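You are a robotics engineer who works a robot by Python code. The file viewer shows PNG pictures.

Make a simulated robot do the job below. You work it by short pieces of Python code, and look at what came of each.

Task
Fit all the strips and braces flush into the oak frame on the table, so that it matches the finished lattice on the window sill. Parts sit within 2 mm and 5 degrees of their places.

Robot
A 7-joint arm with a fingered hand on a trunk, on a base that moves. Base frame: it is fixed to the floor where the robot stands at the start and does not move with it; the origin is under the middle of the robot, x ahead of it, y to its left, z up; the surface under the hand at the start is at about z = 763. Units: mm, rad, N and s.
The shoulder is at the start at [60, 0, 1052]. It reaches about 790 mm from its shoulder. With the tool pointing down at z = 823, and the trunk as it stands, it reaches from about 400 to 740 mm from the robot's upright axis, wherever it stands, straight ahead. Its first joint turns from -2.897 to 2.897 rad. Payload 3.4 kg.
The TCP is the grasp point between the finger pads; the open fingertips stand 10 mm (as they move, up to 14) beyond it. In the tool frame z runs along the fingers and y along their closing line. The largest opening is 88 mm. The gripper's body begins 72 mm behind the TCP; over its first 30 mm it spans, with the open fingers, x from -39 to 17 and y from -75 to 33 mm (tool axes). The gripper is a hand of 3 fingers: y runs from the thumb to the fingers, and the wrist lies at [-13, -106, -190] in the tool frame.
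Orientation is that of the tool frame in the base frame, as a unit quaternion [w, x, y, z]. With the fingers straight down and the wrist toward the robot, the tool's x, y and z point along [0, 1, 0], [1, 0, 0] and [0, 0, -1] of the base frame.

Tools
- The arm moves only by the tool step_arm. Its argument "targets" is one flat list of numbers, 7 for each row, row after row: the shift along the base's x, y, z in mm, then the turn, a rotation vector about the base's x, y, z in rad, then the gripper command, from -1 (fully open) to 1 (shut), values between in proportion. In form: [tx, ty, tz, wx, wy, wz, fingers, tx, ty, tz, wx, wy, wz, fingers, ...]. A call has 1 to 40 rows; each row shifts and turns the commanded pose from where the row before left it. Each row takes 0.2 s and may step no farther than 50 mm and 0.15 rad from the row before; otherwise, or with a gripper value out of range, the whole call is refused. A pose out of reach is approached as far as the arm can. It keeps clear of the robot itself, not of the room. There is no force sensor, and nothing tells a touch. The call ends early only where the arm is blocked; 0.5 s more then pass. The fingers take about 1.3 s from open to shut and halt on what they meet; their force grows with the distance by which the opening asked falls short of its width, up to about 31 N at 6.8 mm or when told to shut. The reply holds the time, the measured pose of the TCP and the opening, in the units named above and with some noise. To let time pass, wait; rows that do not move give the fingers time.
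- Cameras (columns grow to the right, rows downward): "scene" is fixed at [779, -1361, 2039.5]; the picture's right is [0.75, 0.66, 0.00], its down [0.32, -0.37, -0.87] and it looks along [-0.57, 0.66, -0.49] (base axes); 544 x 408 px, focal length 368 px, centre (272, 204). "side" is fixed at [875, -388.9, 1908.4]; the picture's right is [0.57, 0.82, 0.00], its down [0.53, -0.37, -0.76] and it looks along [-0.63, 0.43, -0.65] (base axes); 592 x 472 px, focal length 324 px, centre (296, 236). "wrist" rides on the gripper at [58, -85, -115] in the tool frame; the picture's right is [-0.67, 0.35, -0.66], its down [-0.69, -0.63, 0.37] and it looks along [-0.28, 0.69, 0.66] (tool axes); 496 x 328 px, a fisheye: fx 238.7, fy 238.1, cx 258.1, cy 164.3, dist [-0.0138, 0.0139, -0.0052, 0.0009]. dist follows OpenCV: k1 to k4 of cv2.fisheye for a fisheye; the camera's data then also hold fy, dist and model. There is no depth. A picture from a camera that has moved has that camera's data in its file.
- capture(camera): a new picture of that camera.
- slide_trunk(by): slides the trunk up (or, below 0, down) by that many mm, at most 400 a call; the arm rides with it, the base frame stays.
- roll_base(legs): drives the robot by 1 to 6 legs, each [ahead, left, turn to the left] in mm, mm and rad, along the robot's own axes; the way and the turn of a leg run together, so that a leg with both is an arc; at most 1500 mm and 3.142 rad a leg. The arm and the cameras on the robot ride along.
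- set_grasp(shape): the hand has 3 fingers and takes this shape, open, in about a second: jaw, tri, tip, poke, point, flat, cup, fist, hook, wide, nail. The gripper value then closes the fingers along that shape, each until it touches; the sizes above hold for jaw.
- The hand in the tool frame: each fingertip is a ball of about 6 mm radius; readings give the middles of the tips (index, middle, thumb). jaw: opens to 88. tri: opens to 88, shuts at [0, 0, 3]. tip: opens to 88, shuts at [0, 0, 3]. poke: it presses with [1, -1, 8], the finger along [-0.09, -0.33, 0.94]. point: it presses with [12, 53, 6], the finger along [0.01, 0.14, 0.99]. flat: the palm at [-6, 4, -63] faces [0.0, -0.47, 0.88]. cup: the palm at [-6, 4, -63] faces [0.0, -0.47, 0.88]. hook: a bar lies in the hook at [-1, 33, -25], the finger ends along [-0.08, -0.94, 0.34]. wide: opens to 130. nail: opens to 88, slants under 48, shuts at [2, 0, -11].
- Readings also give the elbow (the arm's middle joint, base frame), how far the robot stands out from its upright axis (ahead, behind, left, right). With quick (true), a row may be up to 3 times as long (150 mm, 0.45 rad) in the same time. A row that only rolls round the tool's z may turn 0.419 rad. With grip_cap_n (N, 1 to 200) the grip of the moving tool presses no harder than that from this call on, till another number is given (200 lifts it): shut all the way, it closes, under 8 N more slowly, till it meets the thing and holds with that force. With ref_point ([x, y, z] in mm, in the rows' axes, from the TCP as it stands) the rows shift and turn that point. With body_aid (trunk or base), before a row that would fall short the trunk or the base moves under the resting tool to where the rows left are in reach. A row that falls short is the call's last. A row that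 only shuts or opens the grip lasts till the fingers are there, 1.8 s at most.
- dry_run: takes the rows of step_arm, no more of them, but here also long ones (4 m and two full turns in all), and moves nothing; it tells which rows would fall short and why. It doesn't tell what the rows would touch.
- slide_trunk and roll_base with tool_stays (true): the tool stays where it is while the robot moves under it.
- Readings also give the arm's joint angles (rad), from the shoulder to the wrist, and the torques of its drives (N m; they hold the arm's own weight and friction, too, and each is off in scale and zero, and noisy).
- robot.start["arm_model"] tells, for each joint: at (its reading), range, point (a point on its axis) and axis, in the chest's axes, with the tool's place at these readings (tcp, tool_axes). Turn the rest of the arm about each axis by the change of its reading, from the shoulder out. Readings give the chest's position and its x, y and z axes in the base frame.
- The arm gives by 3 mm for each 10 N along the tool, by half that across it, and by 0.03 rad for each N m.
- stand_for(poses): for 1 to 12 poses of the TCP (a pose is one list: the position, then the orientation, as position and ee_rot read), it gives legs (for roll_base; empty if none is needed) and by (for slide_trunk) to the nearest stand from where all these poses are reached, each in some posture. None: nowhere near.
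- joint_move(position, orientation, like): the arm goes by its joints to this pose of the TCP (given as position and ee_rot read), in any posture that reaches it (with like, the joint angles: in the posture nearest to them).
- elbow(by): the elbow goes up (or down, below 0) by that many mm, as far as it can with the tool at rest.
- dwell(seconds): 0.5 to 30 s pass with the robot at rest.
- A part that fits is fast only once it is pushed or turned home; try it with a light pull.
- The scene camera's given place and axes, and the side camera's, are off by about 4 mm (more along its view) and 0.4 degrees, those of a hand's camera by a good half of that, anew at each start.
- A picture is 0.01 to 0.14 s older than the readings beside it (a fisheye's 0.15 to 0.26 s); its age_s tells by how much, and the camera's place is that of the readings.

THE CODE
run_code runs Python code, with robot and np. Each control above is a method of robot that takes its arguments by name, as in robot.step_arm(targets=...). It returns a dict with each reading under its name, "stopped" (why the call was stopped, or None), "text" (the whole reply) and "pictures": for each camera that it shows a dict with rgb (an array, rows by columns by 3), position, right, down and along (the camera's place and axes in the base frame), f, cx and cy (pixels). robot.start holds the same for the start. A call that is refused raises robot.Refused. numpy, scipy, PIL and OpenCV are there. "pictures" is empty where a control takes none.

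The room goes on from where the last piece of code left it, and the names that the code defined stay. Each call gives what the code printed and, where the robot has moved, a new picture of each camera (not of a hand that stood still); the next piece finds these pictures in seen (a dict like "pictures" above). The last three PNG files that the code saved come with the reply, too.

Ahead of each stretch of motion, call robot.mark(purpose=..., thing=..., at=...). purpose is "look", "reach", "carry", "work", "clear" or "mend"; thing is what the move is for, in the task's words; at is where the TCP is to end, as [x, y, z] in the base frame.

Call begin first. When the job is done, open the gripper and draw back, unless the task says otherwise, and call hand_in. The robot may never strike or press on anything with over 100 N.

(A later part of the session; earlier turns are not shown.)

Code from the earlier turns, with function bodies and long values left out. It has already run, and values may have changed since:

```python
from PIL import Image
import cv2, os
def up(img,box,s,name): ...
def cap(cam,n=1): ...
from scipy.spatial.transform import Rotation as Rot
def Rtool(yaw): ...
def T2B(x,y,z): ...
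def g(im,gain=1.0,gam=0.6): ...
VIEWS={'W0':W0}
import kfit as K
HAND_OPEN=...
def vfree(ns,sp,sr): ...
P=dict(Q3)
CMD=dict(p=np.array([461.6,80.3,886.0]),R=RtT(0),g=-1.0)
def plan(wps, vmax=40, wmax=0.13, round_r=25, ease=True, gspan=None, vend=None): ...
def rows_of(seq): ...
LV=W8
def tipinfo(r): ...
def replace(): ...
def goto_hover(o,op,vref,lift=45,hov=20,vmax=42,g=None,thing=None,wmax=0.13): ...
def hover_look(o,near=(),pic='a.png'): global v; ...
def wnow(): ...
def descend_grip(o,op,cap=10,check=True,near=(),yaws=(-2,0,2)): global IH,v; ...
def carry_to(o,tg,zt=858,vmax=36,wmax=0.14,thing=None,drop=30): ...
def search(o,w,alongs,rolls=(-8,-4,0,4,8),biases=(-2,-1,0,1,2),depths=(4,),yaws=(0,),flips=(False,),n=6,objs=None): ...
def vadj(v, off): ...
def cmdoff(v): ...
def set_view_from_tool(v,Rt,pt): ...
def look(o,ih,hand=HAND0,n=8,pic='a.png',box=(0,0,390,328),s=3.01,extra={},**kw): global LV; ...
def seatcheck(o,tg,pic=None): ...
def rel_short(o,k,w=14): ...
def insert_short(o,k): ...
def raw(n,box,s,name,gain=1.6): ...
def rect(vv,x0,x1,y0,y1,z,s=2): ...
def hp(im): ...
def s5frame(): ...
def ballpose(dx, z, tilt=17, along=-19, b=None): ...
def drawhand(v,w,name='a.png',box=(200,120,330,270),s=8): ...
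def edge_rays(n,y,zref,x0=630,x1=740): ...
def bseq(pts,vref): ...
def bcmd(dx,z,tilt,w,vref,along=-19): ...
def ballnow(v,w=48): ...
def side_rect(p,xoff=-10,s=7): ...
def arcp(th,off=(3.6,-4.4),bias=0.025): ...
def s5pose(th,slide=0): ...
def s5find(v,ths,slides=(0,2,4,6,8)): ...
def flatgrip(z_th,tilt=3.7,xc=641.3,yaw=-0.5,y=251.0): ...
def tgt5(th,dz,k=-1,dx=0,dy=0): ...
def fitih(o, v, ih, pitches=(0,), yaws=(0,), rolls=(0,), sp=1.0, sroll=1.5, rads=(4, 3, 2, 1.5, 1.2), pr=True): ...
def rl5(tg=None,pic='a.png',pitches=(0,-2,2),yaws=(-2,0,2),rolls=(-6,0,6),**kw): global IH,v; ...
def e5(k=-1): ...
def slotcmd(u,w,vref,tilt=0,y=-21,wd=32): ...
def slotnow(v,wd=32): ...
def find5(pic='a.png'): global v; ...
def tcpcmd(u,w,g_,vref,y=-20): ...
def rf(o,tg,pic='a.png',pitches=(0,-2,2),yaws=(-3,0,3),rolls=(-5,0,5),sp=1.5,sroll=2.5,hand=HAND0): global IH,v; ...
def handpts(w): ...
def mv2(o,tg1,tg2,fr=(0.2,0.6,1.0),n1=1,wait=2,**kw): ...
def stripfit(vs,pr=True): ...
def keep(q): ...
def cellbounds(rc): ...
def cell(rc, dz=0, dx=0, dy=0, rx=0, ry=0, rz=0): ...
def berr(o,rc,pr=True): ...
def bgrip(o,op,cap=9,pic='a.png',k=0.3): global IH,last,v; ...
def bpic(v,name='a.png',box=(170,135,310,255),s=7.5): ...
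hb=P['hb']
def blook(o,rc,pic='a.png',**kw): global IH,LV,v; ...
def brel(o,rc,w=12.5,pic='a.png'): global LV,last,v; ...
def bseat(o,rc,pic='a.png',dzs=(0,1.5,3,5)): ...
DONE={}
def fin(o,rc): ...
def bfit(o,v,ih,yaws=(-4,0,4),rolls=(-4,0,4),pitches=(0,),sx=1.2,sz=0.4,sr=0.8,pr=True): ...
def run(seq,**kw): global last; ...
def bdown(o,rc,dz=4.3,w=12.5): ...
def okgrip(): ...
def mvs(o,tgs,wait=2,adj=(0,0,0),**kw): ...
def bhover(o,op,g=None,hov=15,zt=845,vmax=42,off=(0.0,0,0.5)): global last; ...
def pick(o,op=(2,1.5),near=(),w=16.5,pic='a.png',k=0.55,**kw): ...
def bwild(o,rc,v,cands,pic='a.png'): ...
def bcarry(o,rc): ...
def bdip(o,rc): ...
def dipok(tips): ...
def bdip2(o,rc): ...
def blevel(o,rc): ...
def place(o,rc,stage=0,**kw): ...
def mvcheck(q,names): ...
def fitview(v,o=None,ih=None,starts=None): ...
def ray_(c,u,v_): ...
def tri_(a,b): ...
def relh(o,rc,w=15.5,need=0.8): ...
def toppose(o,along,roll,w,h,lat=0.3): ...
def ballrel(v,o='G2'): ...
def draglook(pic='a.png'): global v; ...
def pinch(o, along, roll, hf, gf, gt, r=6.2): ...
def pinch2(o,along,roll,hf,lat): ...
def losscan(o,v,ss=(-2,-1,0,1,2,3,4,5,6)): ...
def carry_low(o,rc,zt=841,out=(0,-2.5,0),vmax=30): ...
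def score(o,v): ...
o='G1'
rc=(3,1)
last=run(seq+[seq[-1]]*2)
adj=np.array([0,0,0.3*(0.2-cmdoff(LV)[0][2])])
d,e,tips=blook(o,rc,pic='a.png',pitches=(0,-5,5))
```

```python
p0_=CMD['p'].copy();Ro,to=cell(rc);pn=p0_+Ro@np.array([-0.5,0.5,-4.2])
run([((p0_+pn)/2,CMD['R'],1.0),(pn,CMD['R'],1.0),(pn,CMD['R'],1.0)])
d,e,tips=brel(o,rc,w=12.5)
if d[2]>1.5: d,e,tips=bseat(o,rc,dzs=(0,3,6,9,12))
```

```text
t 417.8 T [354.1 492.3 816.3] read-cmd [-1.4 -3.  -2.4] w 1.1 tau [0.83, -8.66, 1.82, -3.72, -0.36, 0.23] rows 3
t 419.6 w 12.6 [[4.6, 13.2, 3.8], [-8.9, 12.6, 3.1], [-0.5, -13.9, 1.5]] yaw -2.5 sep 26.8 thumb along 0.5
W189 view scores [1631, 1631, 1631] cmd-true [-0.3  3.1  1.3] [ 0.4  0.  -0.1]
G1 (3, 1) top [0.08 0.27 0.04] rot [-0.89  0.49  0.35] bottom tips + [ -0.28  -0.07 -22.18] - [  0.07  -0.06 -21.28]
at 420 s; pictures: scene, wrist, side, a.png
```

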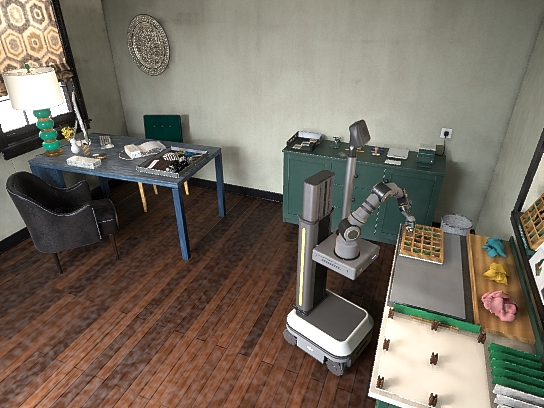

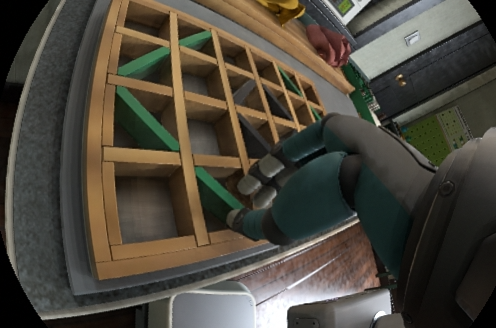

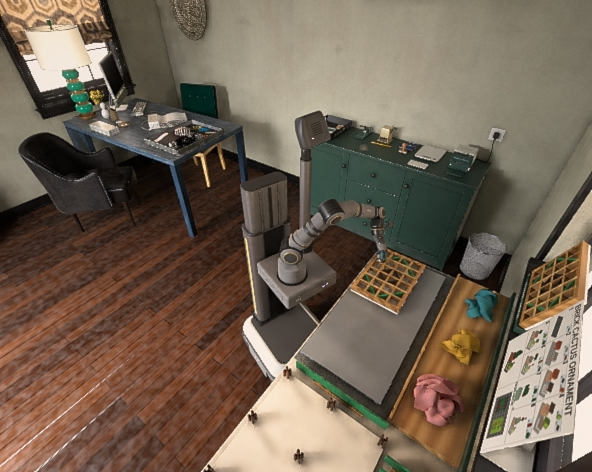

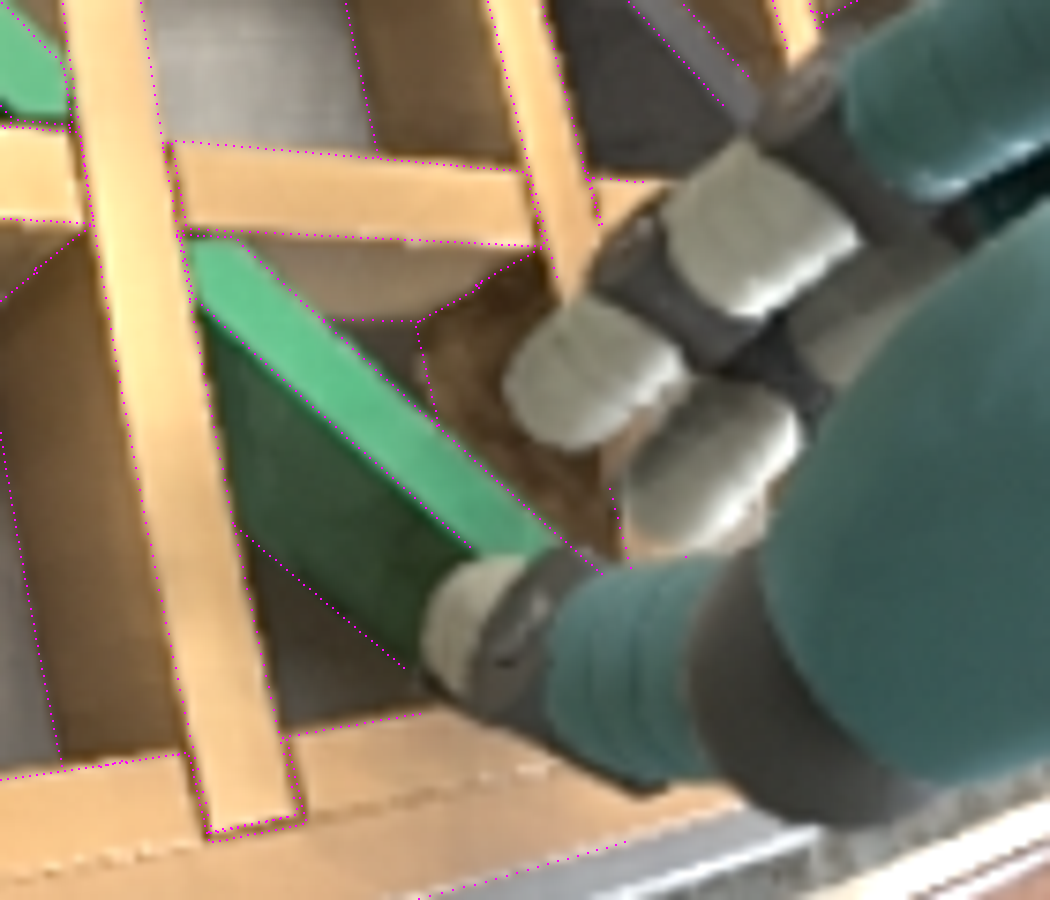

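```python
fin(o,rc)
names_=['W%d'%i for i in (158,160,161,164,167,168,169,171,173,175,179,181,182,183,185,187,189)]
for q in DONE:
    try: mvcheck(q,names_)
    except Exception as e: print(q,'err',e)
Rf,tf=K.pose('F',P)
for q in ['L1','L2','L3','S1','S2','S3','S4','S5']:
    vs=[VIEWS[n] for n in ('W158','W164','W169','W175','W182','W185','W189')];R0,t0=K.pose(q,P)
    f={q+'.'+k:(P[q+'.'+k],s) for k,s in (('x',.6),('y',.6),('z',1.5),('a',.5),('rx',.7),('ry',1.5))}
    sd_=K.fit(vs,P,f,rads=(2,1.5,1.2),only=[q],verbose=False);R,t=K.pose(q,P);L=(P['LL'] if q[0]=='L' else P['LS'])/2
    ends=[(Rf.T@(t+R@[0,s*L,0]-tf))[2] for s in(1,-1)]
    print(q,'top ends vs frame top',np.round(ends,2),'shift',np.round(R0.T@(t-t0),2),'rot',np.round(np.degrees(Rot.from_matrix(R0.T@R).as_rotvec()),2),'sd z %.2f'%sd_[q+'.z']);replace()
```

```text
G3 (0, 1) views 17 pos [-0.2   0.32  0.21] rot [-0.5  0.5 -1.1] sd z 0.07
B1 (1, 3) views 17 pos [-0.22 -0.51  0.11] rot [ 0.2  0.9 -0.6] sd z 0.05
G4 (0, 4) views 17 pos [-0.6   0.18  0.4 ] rot [ 0.5  0.2 -0.2] sd z 0.08
B3 (1, 2) views 17 pos [0.31 0.62 0.18] rot [-0.   1.5  0.8] sd z 0.05
B2 (2, 2) views 17 pos [-0.02 -0.14 -0.09] rot [ 0.4  1.7 -0.7] sd z 0.04
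G5 (2, 0) views 17 pos [0.38 0.46 0.16] rot [0.2 1.1 0.5] sd z 0.04
G7 (1, 0) views 17 pos [ 0.03 -0.49  0.25] rot [ 0.3 -1.   0.5] sd z 0.06
G8 (1, 5) views 17 pos [0.07 0.01 0.21] rot [0.4 0.6 0.1] sd z 0.04
B4 (2, 3) views 15 pos [ 0.14  0.37 -0.05] rot [ 0.6 -1.3  0.3] sd z 0.08
G6 (3, 4) views 12 pos [ 0.13 -0.45  0.29] rot [ 0.5 -0.6  0. ] sd z 0.04
G2 (2, 5) views 6 pos [ 0.3   0.74 -0.02] rot [-1.2 -0.   0.7] sd z 0.09
G1 (3, 1) views 1 pos [ 0.05 -0.31  0.12] rot [-0.9  0.7  0.5] sd z 0.57
L1 top ends vs frame top [ 0.57 -0.85] shift [-0.04 -0.41 -0.21] rot [ 0.27 -0.14  0.23] sd z 0.06
L2 top ends vs frame top [0.36 0.52] shift [-0.52 -0.39  0.47] rot [-0.03  0.08  0.01] sd z 0.07
L3 top ends vs frame top [-0.08 -0.03] shift [-0.22 -0.38  0.19] rot [-0.01 -0.44 -0.04] sd z 0.04
S1 top ends vs frame top [-0.19  0.18] shift [-0.2   0.02 -0.02] rot [-0.1  -0.48 -0.06] sd z 0.03
S2 top ends vs frame top [-0.23  0.16] shift [-0.01 -0.08 -0.11] rot [-0.11 -0.68 -0.11] sd z 0.02
S3 top ends vs frame top [-0.06  0.13] shift [-0.03 -0.14  0.08] rot [-0.05  0.18  0.06] sd z 0.03
S4 top ends vs frame top [-0.2   0.04] shift [ 0.31 -0.2   0.09] rot [-0.07 -0.21  0.11] sd z 0.03
S5 top ends vs frame top [ 0.44 -0.11] shift [ 0.25  0.01 -0.01] rot [ 0.15 -0.37  0.13] sd z 0.03
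at 420 s; pictures: none, as the robot has not moved
```

```python
Rc=Rtool(np.radians(-45));hm=np.zeros((328,496),np.uint8);cv2.fillPoly(hm,[np.round(HAND_OPEN).astype(np.int32)],1)
tv=dict(LV);tv['name']='TMP';best=[]
for k in vfree(['TMP'],1,1):P[k]=0.
G_=np.array([tf+Rf@[x,y,0] for x in np.linspace(-100,100,9) for y in np.linspace(-150,150,13)])
for x in (320,340,360):
  for y in (400,430,460,490):
    for z in (900,930,960):
        set_view_from_tool(tv,Rc,np.array([x,y,z],float));uv=K.pj(tv,P,G_);ok=(uv[:,0]>15)&(uv[:,0]<495)&(uv[:,1]>1)&(uv[:,1]<327)
        vis=np.zeros(len(G_),bool);vis[ok]=hm[uv[ok,1].astype(int),uv[ok,0].astype(int)]==0;best.append((round(vis.mean(),2),x,y,z))
best.sort(key=lambda b:-b[0]+0.0003*(abs(b[1]-355)+abs(b[2]-492)+b[3]-816));print(best[:8])
```

```text
[(np.float64(1.0), 320, 430, 960), (np.float64(0.99), 340, 430, 960), (np.float64(0.98), 320, 430, 930), (np.float64(0.98), 320, 460, 960), (np.float64(0.97), 340, 430, 930), (np.float64(0.97), 340, 460, 960), (np.float64(0.97), 360, 430, 960), (np.float64(0.95), 320, 430, 900)]
at 420 s; pictures: none, as the robot has not moved
```

```python
p0_=CMD['p'].copy();pc=np.array([335.,438,955])
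seq=plan([(p0_+[0,0,28],None,None),(p0_+(pc-p0_)*np.array([.5,.5,.65]),Rc,-1.0),(pc,Rc,-1.0)],vmax=32,round_r=20)
t=robot.dry_run(targets=rows_of(seq))['text'];print(t);assert t.startswith('every')
robot.mark(purpose='clear',thing='finished lattice in the oak frame',at=[float(x) for x in T2B(*pc)])
last=run(seq+[seq[-1]]*4)
v=look(None,None,hand=HAND_OPEN,pic=None)
raw(v,(0,0,400,328),3,'a.png',gain=1.4)
im=rect(v,tf[0]-125,tf[0]+125,tf[1]-175,tf[1]+175,tf[2],s=3);Image.fromarray(np.clip(g(im,1.4,.8),0,255).astype(np.uint8)).save('b.png')
sd=cap('side',8);up(g(sd['rgb'],1.2,.9),(335,225,592,345),4.5,'c.png')
```

```text
every row is in reach
fingertips at the last pose, as now bent (base frame): [[198.0, 516.0, 949.0], [191.0, 504.0, 949.0], [172.0, 524.0, 951.0]]
t 422.1 T [335.8 436.1 955. ] read-cmd [ 0.8 -1.9  0. ] w 77.7 tau [0.8, -5.17, 0.94, -4.45, -0.37, 0.2] rows 12
W190 view scores [1922, 1921, 1920] cmd-true [-0.6  1.9  0.4] [ 0.3 -0.1  0.3]
at 427 s; pictures: scene, wrist, side, a.png, b.png, c.png
```

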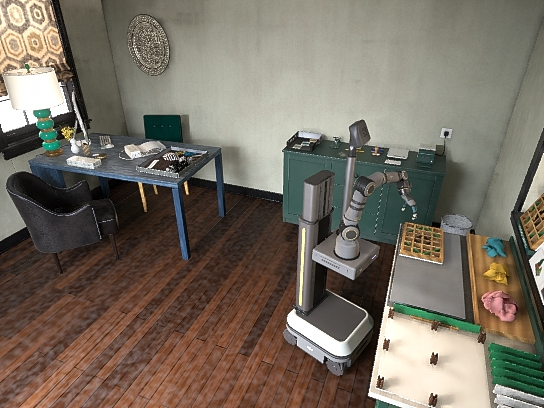

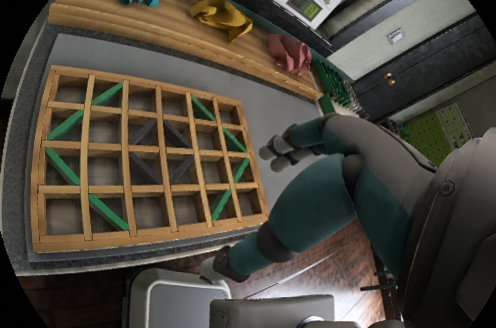

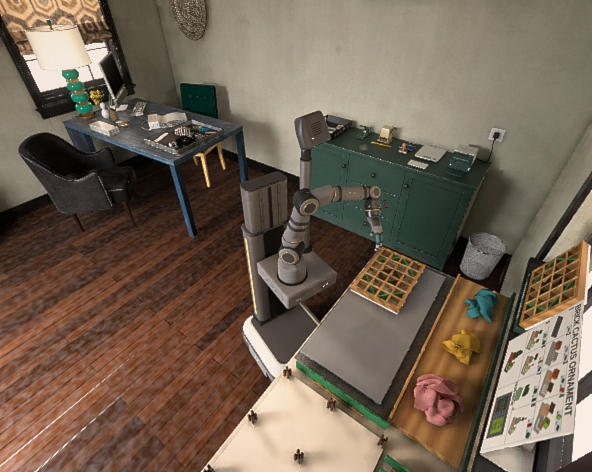

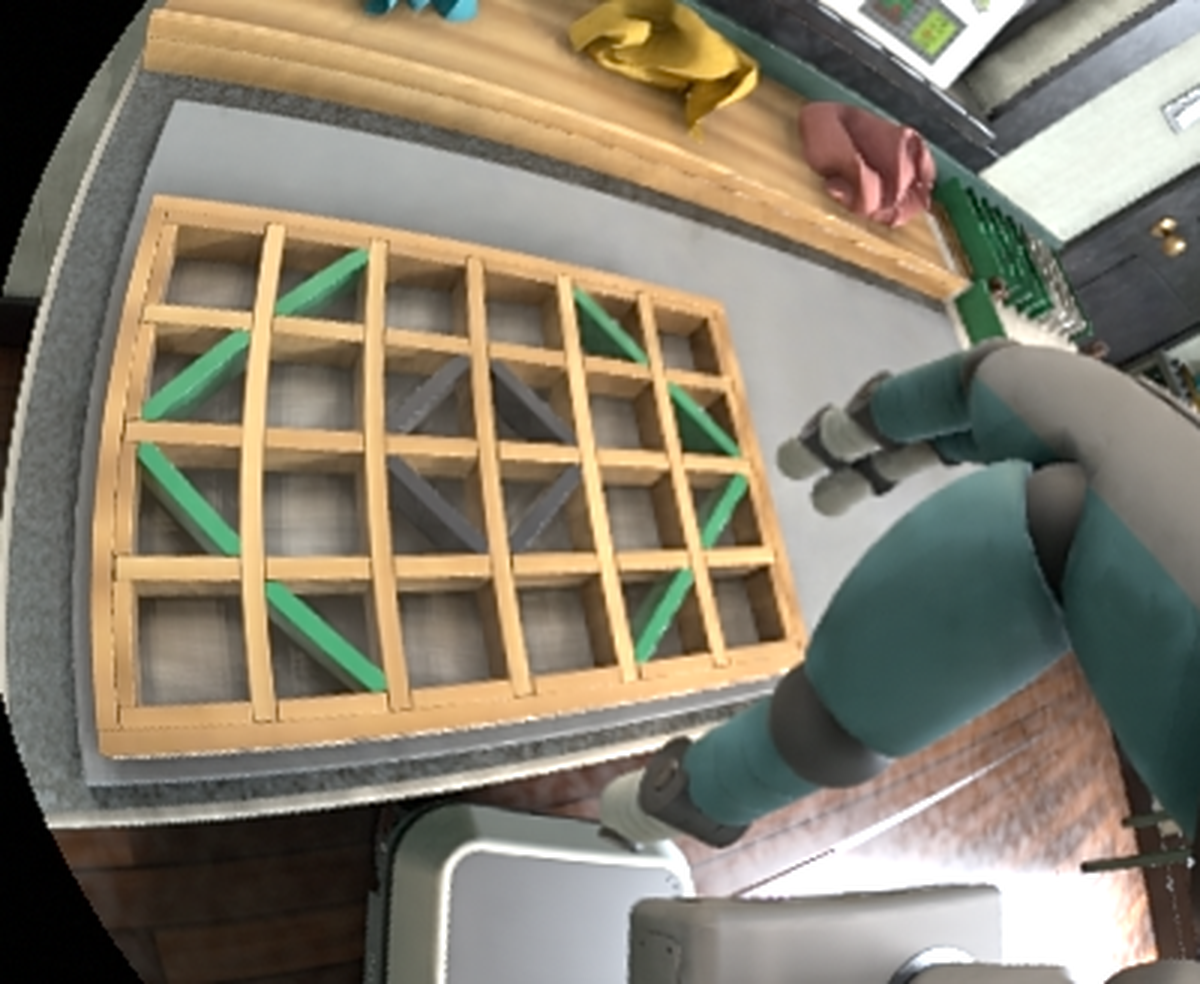

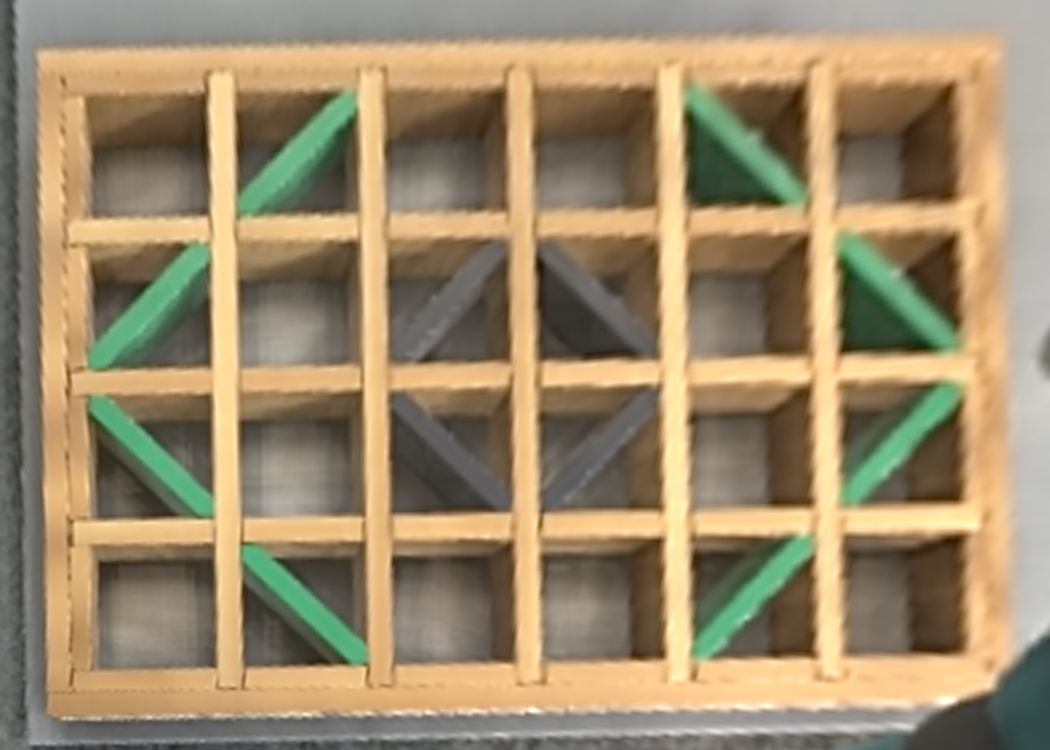

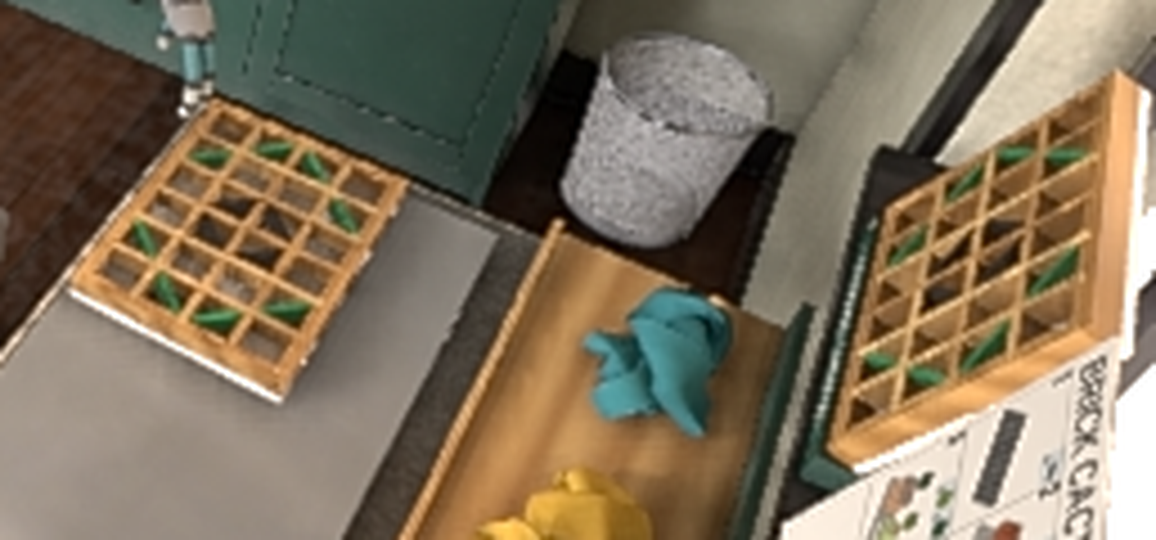

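```python
for q in DONE: mvcheck(q,['W190','W189','W182'])
vv=VIEWS['W175'];im=Image.fromarray(np.clip(g(vv['rgb'],1.6,.8),0,255).astype(np.uint8)).crop((335,0,496,160)).resize((966,960),Image.LANCZOS).rotate(60,Image.BICUBIC);im.save('a.png')
```

```text
G3 (0, 1) views 3 pos [-0.29  0.07  0.24] rot [-0.9 -0.5 -1.1] sd z 0.39
B1 (1, 3) views 3 pos [0.01 0.09 0.07] rot [0.2 1.  0.1] sd z 0.17
G4 (0, 4) views 3 pos [-0.38 -1.34  0.07] rot [ 0.8  0.2 -0.1] sd z 0.27
B3 (1, 2) views 3 pos [0.38 0.15 0.08] rot [-0.8 -0.6  0.6] sd z 0.34
B2 (2, 2) views 3 pos [ 0.15  0.59 -0.03] rot [-0.5  1.8 -0.2] sd z 0.17
G5 (2, 0) views 3 pos [0.5  0.39 0.03] rot [0.  0.5 0.5] sd z 0.14
G7 (1, 0) views 3 pos [-0.09 -0.61  0.38] rot [-0.4 -0.8  0.1] sd z 0.42
G8 (1, 5) views 3 pos [-0.06 -0.16  0.42] rot [1.1 0.5 0.8] sd z 0.34
B4 (2, 3) views 3 pos [-0.27 -0.1  -0.15] rot [-0.5 -1.1  0.7] sd z 0.87
G6 (3, 4) views 3 pos [ 0.08 -0.3   0.28] rot [-0.5 -0.5  0.1] sd z 0.19
G2 (2, 5) views 3 pos [0.27 0.54 0.35] rot [-2.6 -0.1  0.6] sd z 0.28
G1 (3, 1) views 2 pos [0.08 0.99 0.05] rot [-0.5  0.6  0.7] sd z 0.15
at 427 s; pictures: a.png
```

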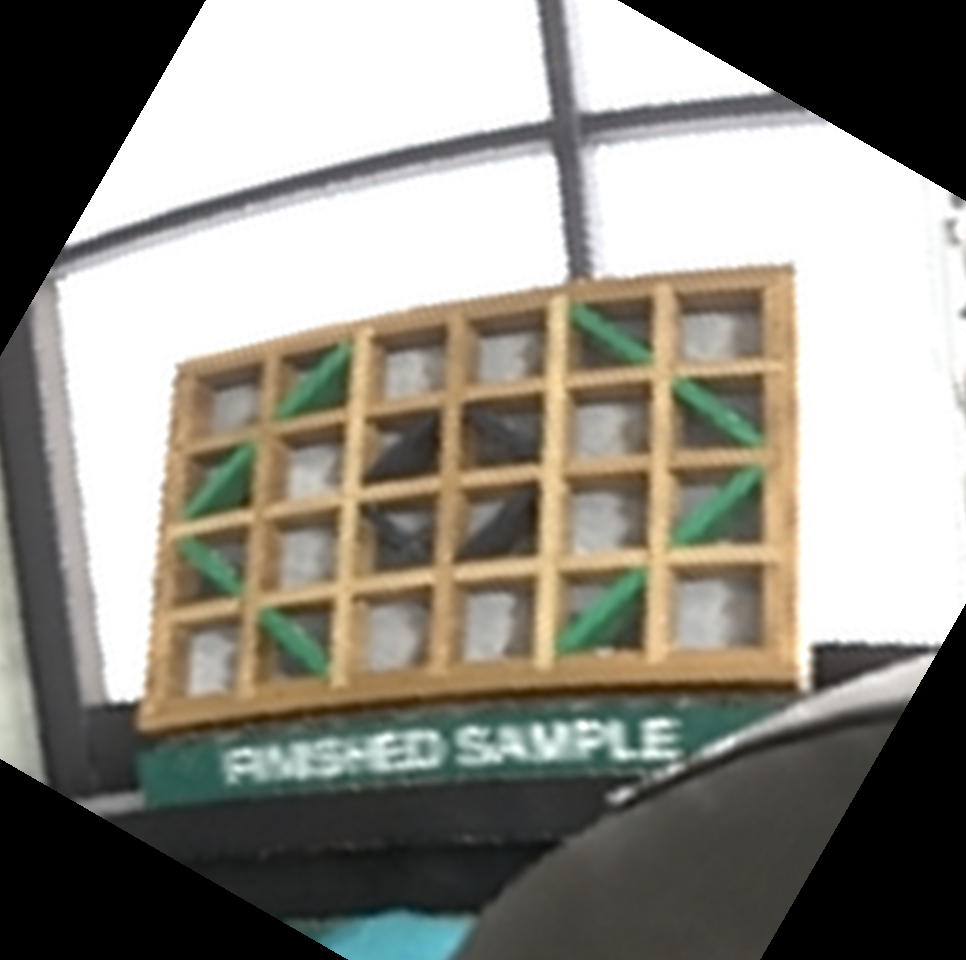

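```python
mvcheck('G2',['W%d'%i for i in range(181,191)]);mvcheck('G2',['W181','W182','W184','W190']);mvcheck('G2',['W181','W182'])
a=K.overlay(VIEWS['W184'],P,None,(70,10,190,180),6,gain=1.6,col=(255,0,255));Image.fromarray(a).save('a.png');raw('W182',(80,80,170,185),9,'b.png')
```

```text
G2 (2, 5) views 10 pos [0.28 0.76 0.07] rot [-1.6 -0.   0.7] sd z 0.08
G2 (2, 5) views 4 pos [0.29 0.71 0.02] rot [-1.3 -0.1  0.6] sd z 0.08
G2 (2, 5) views 2 pos [ 0.31  0.66 -0.06] rot [-0.9 -0.1  0.7] sd z 0.09
at 427 s; pictures: a.png, b.png
```

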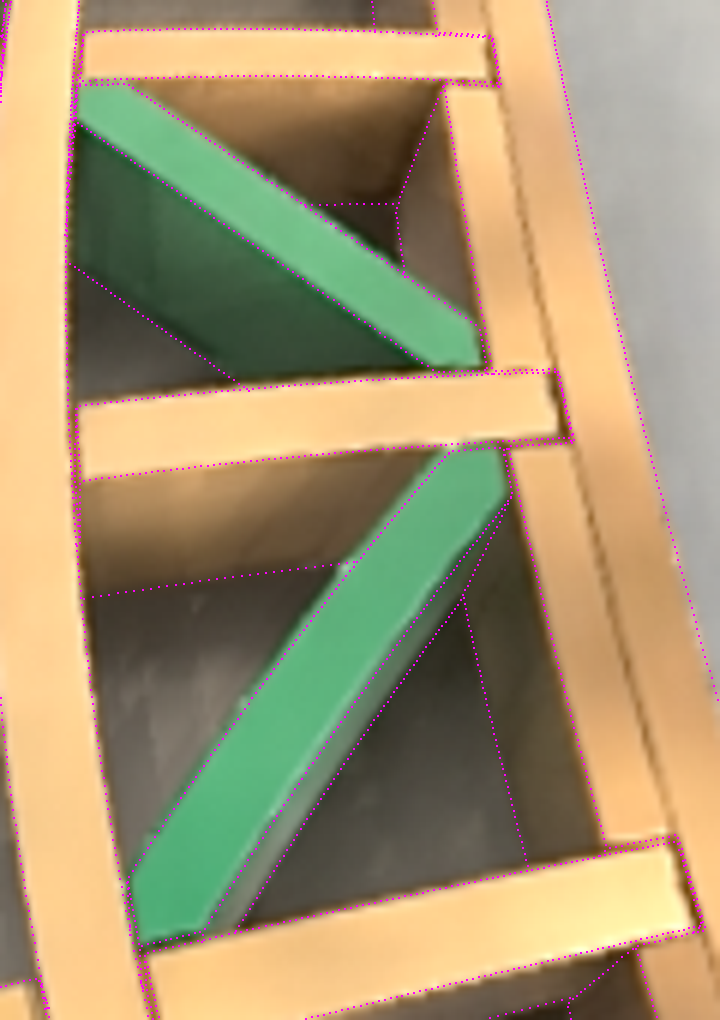

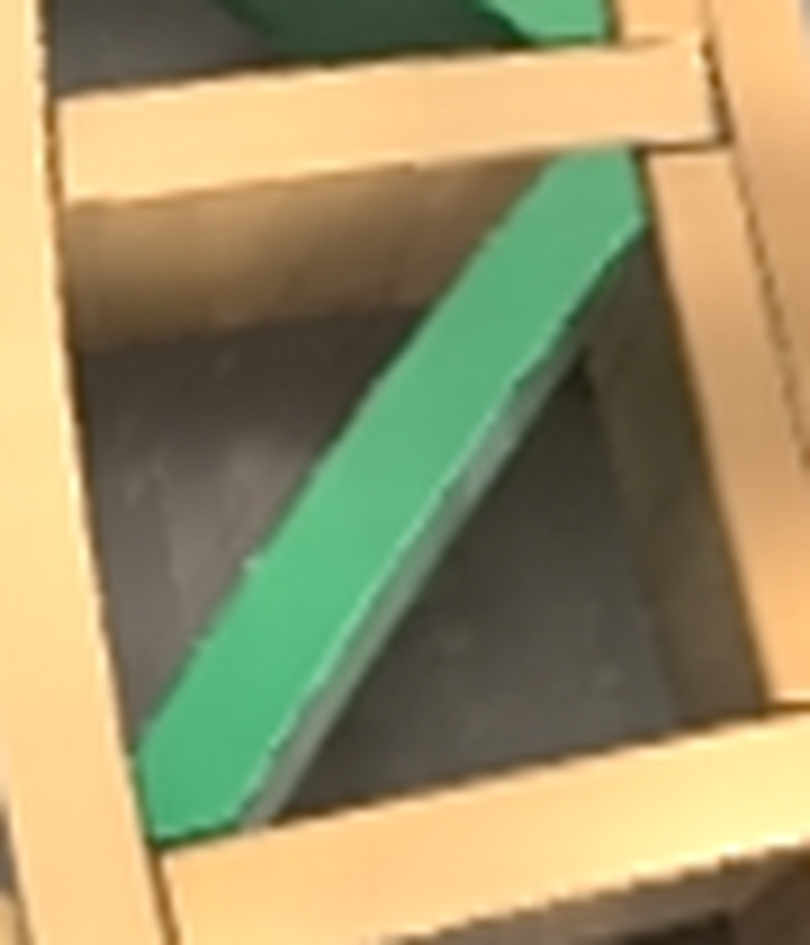

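Request:
hand_in()

```text
Handed in.
```

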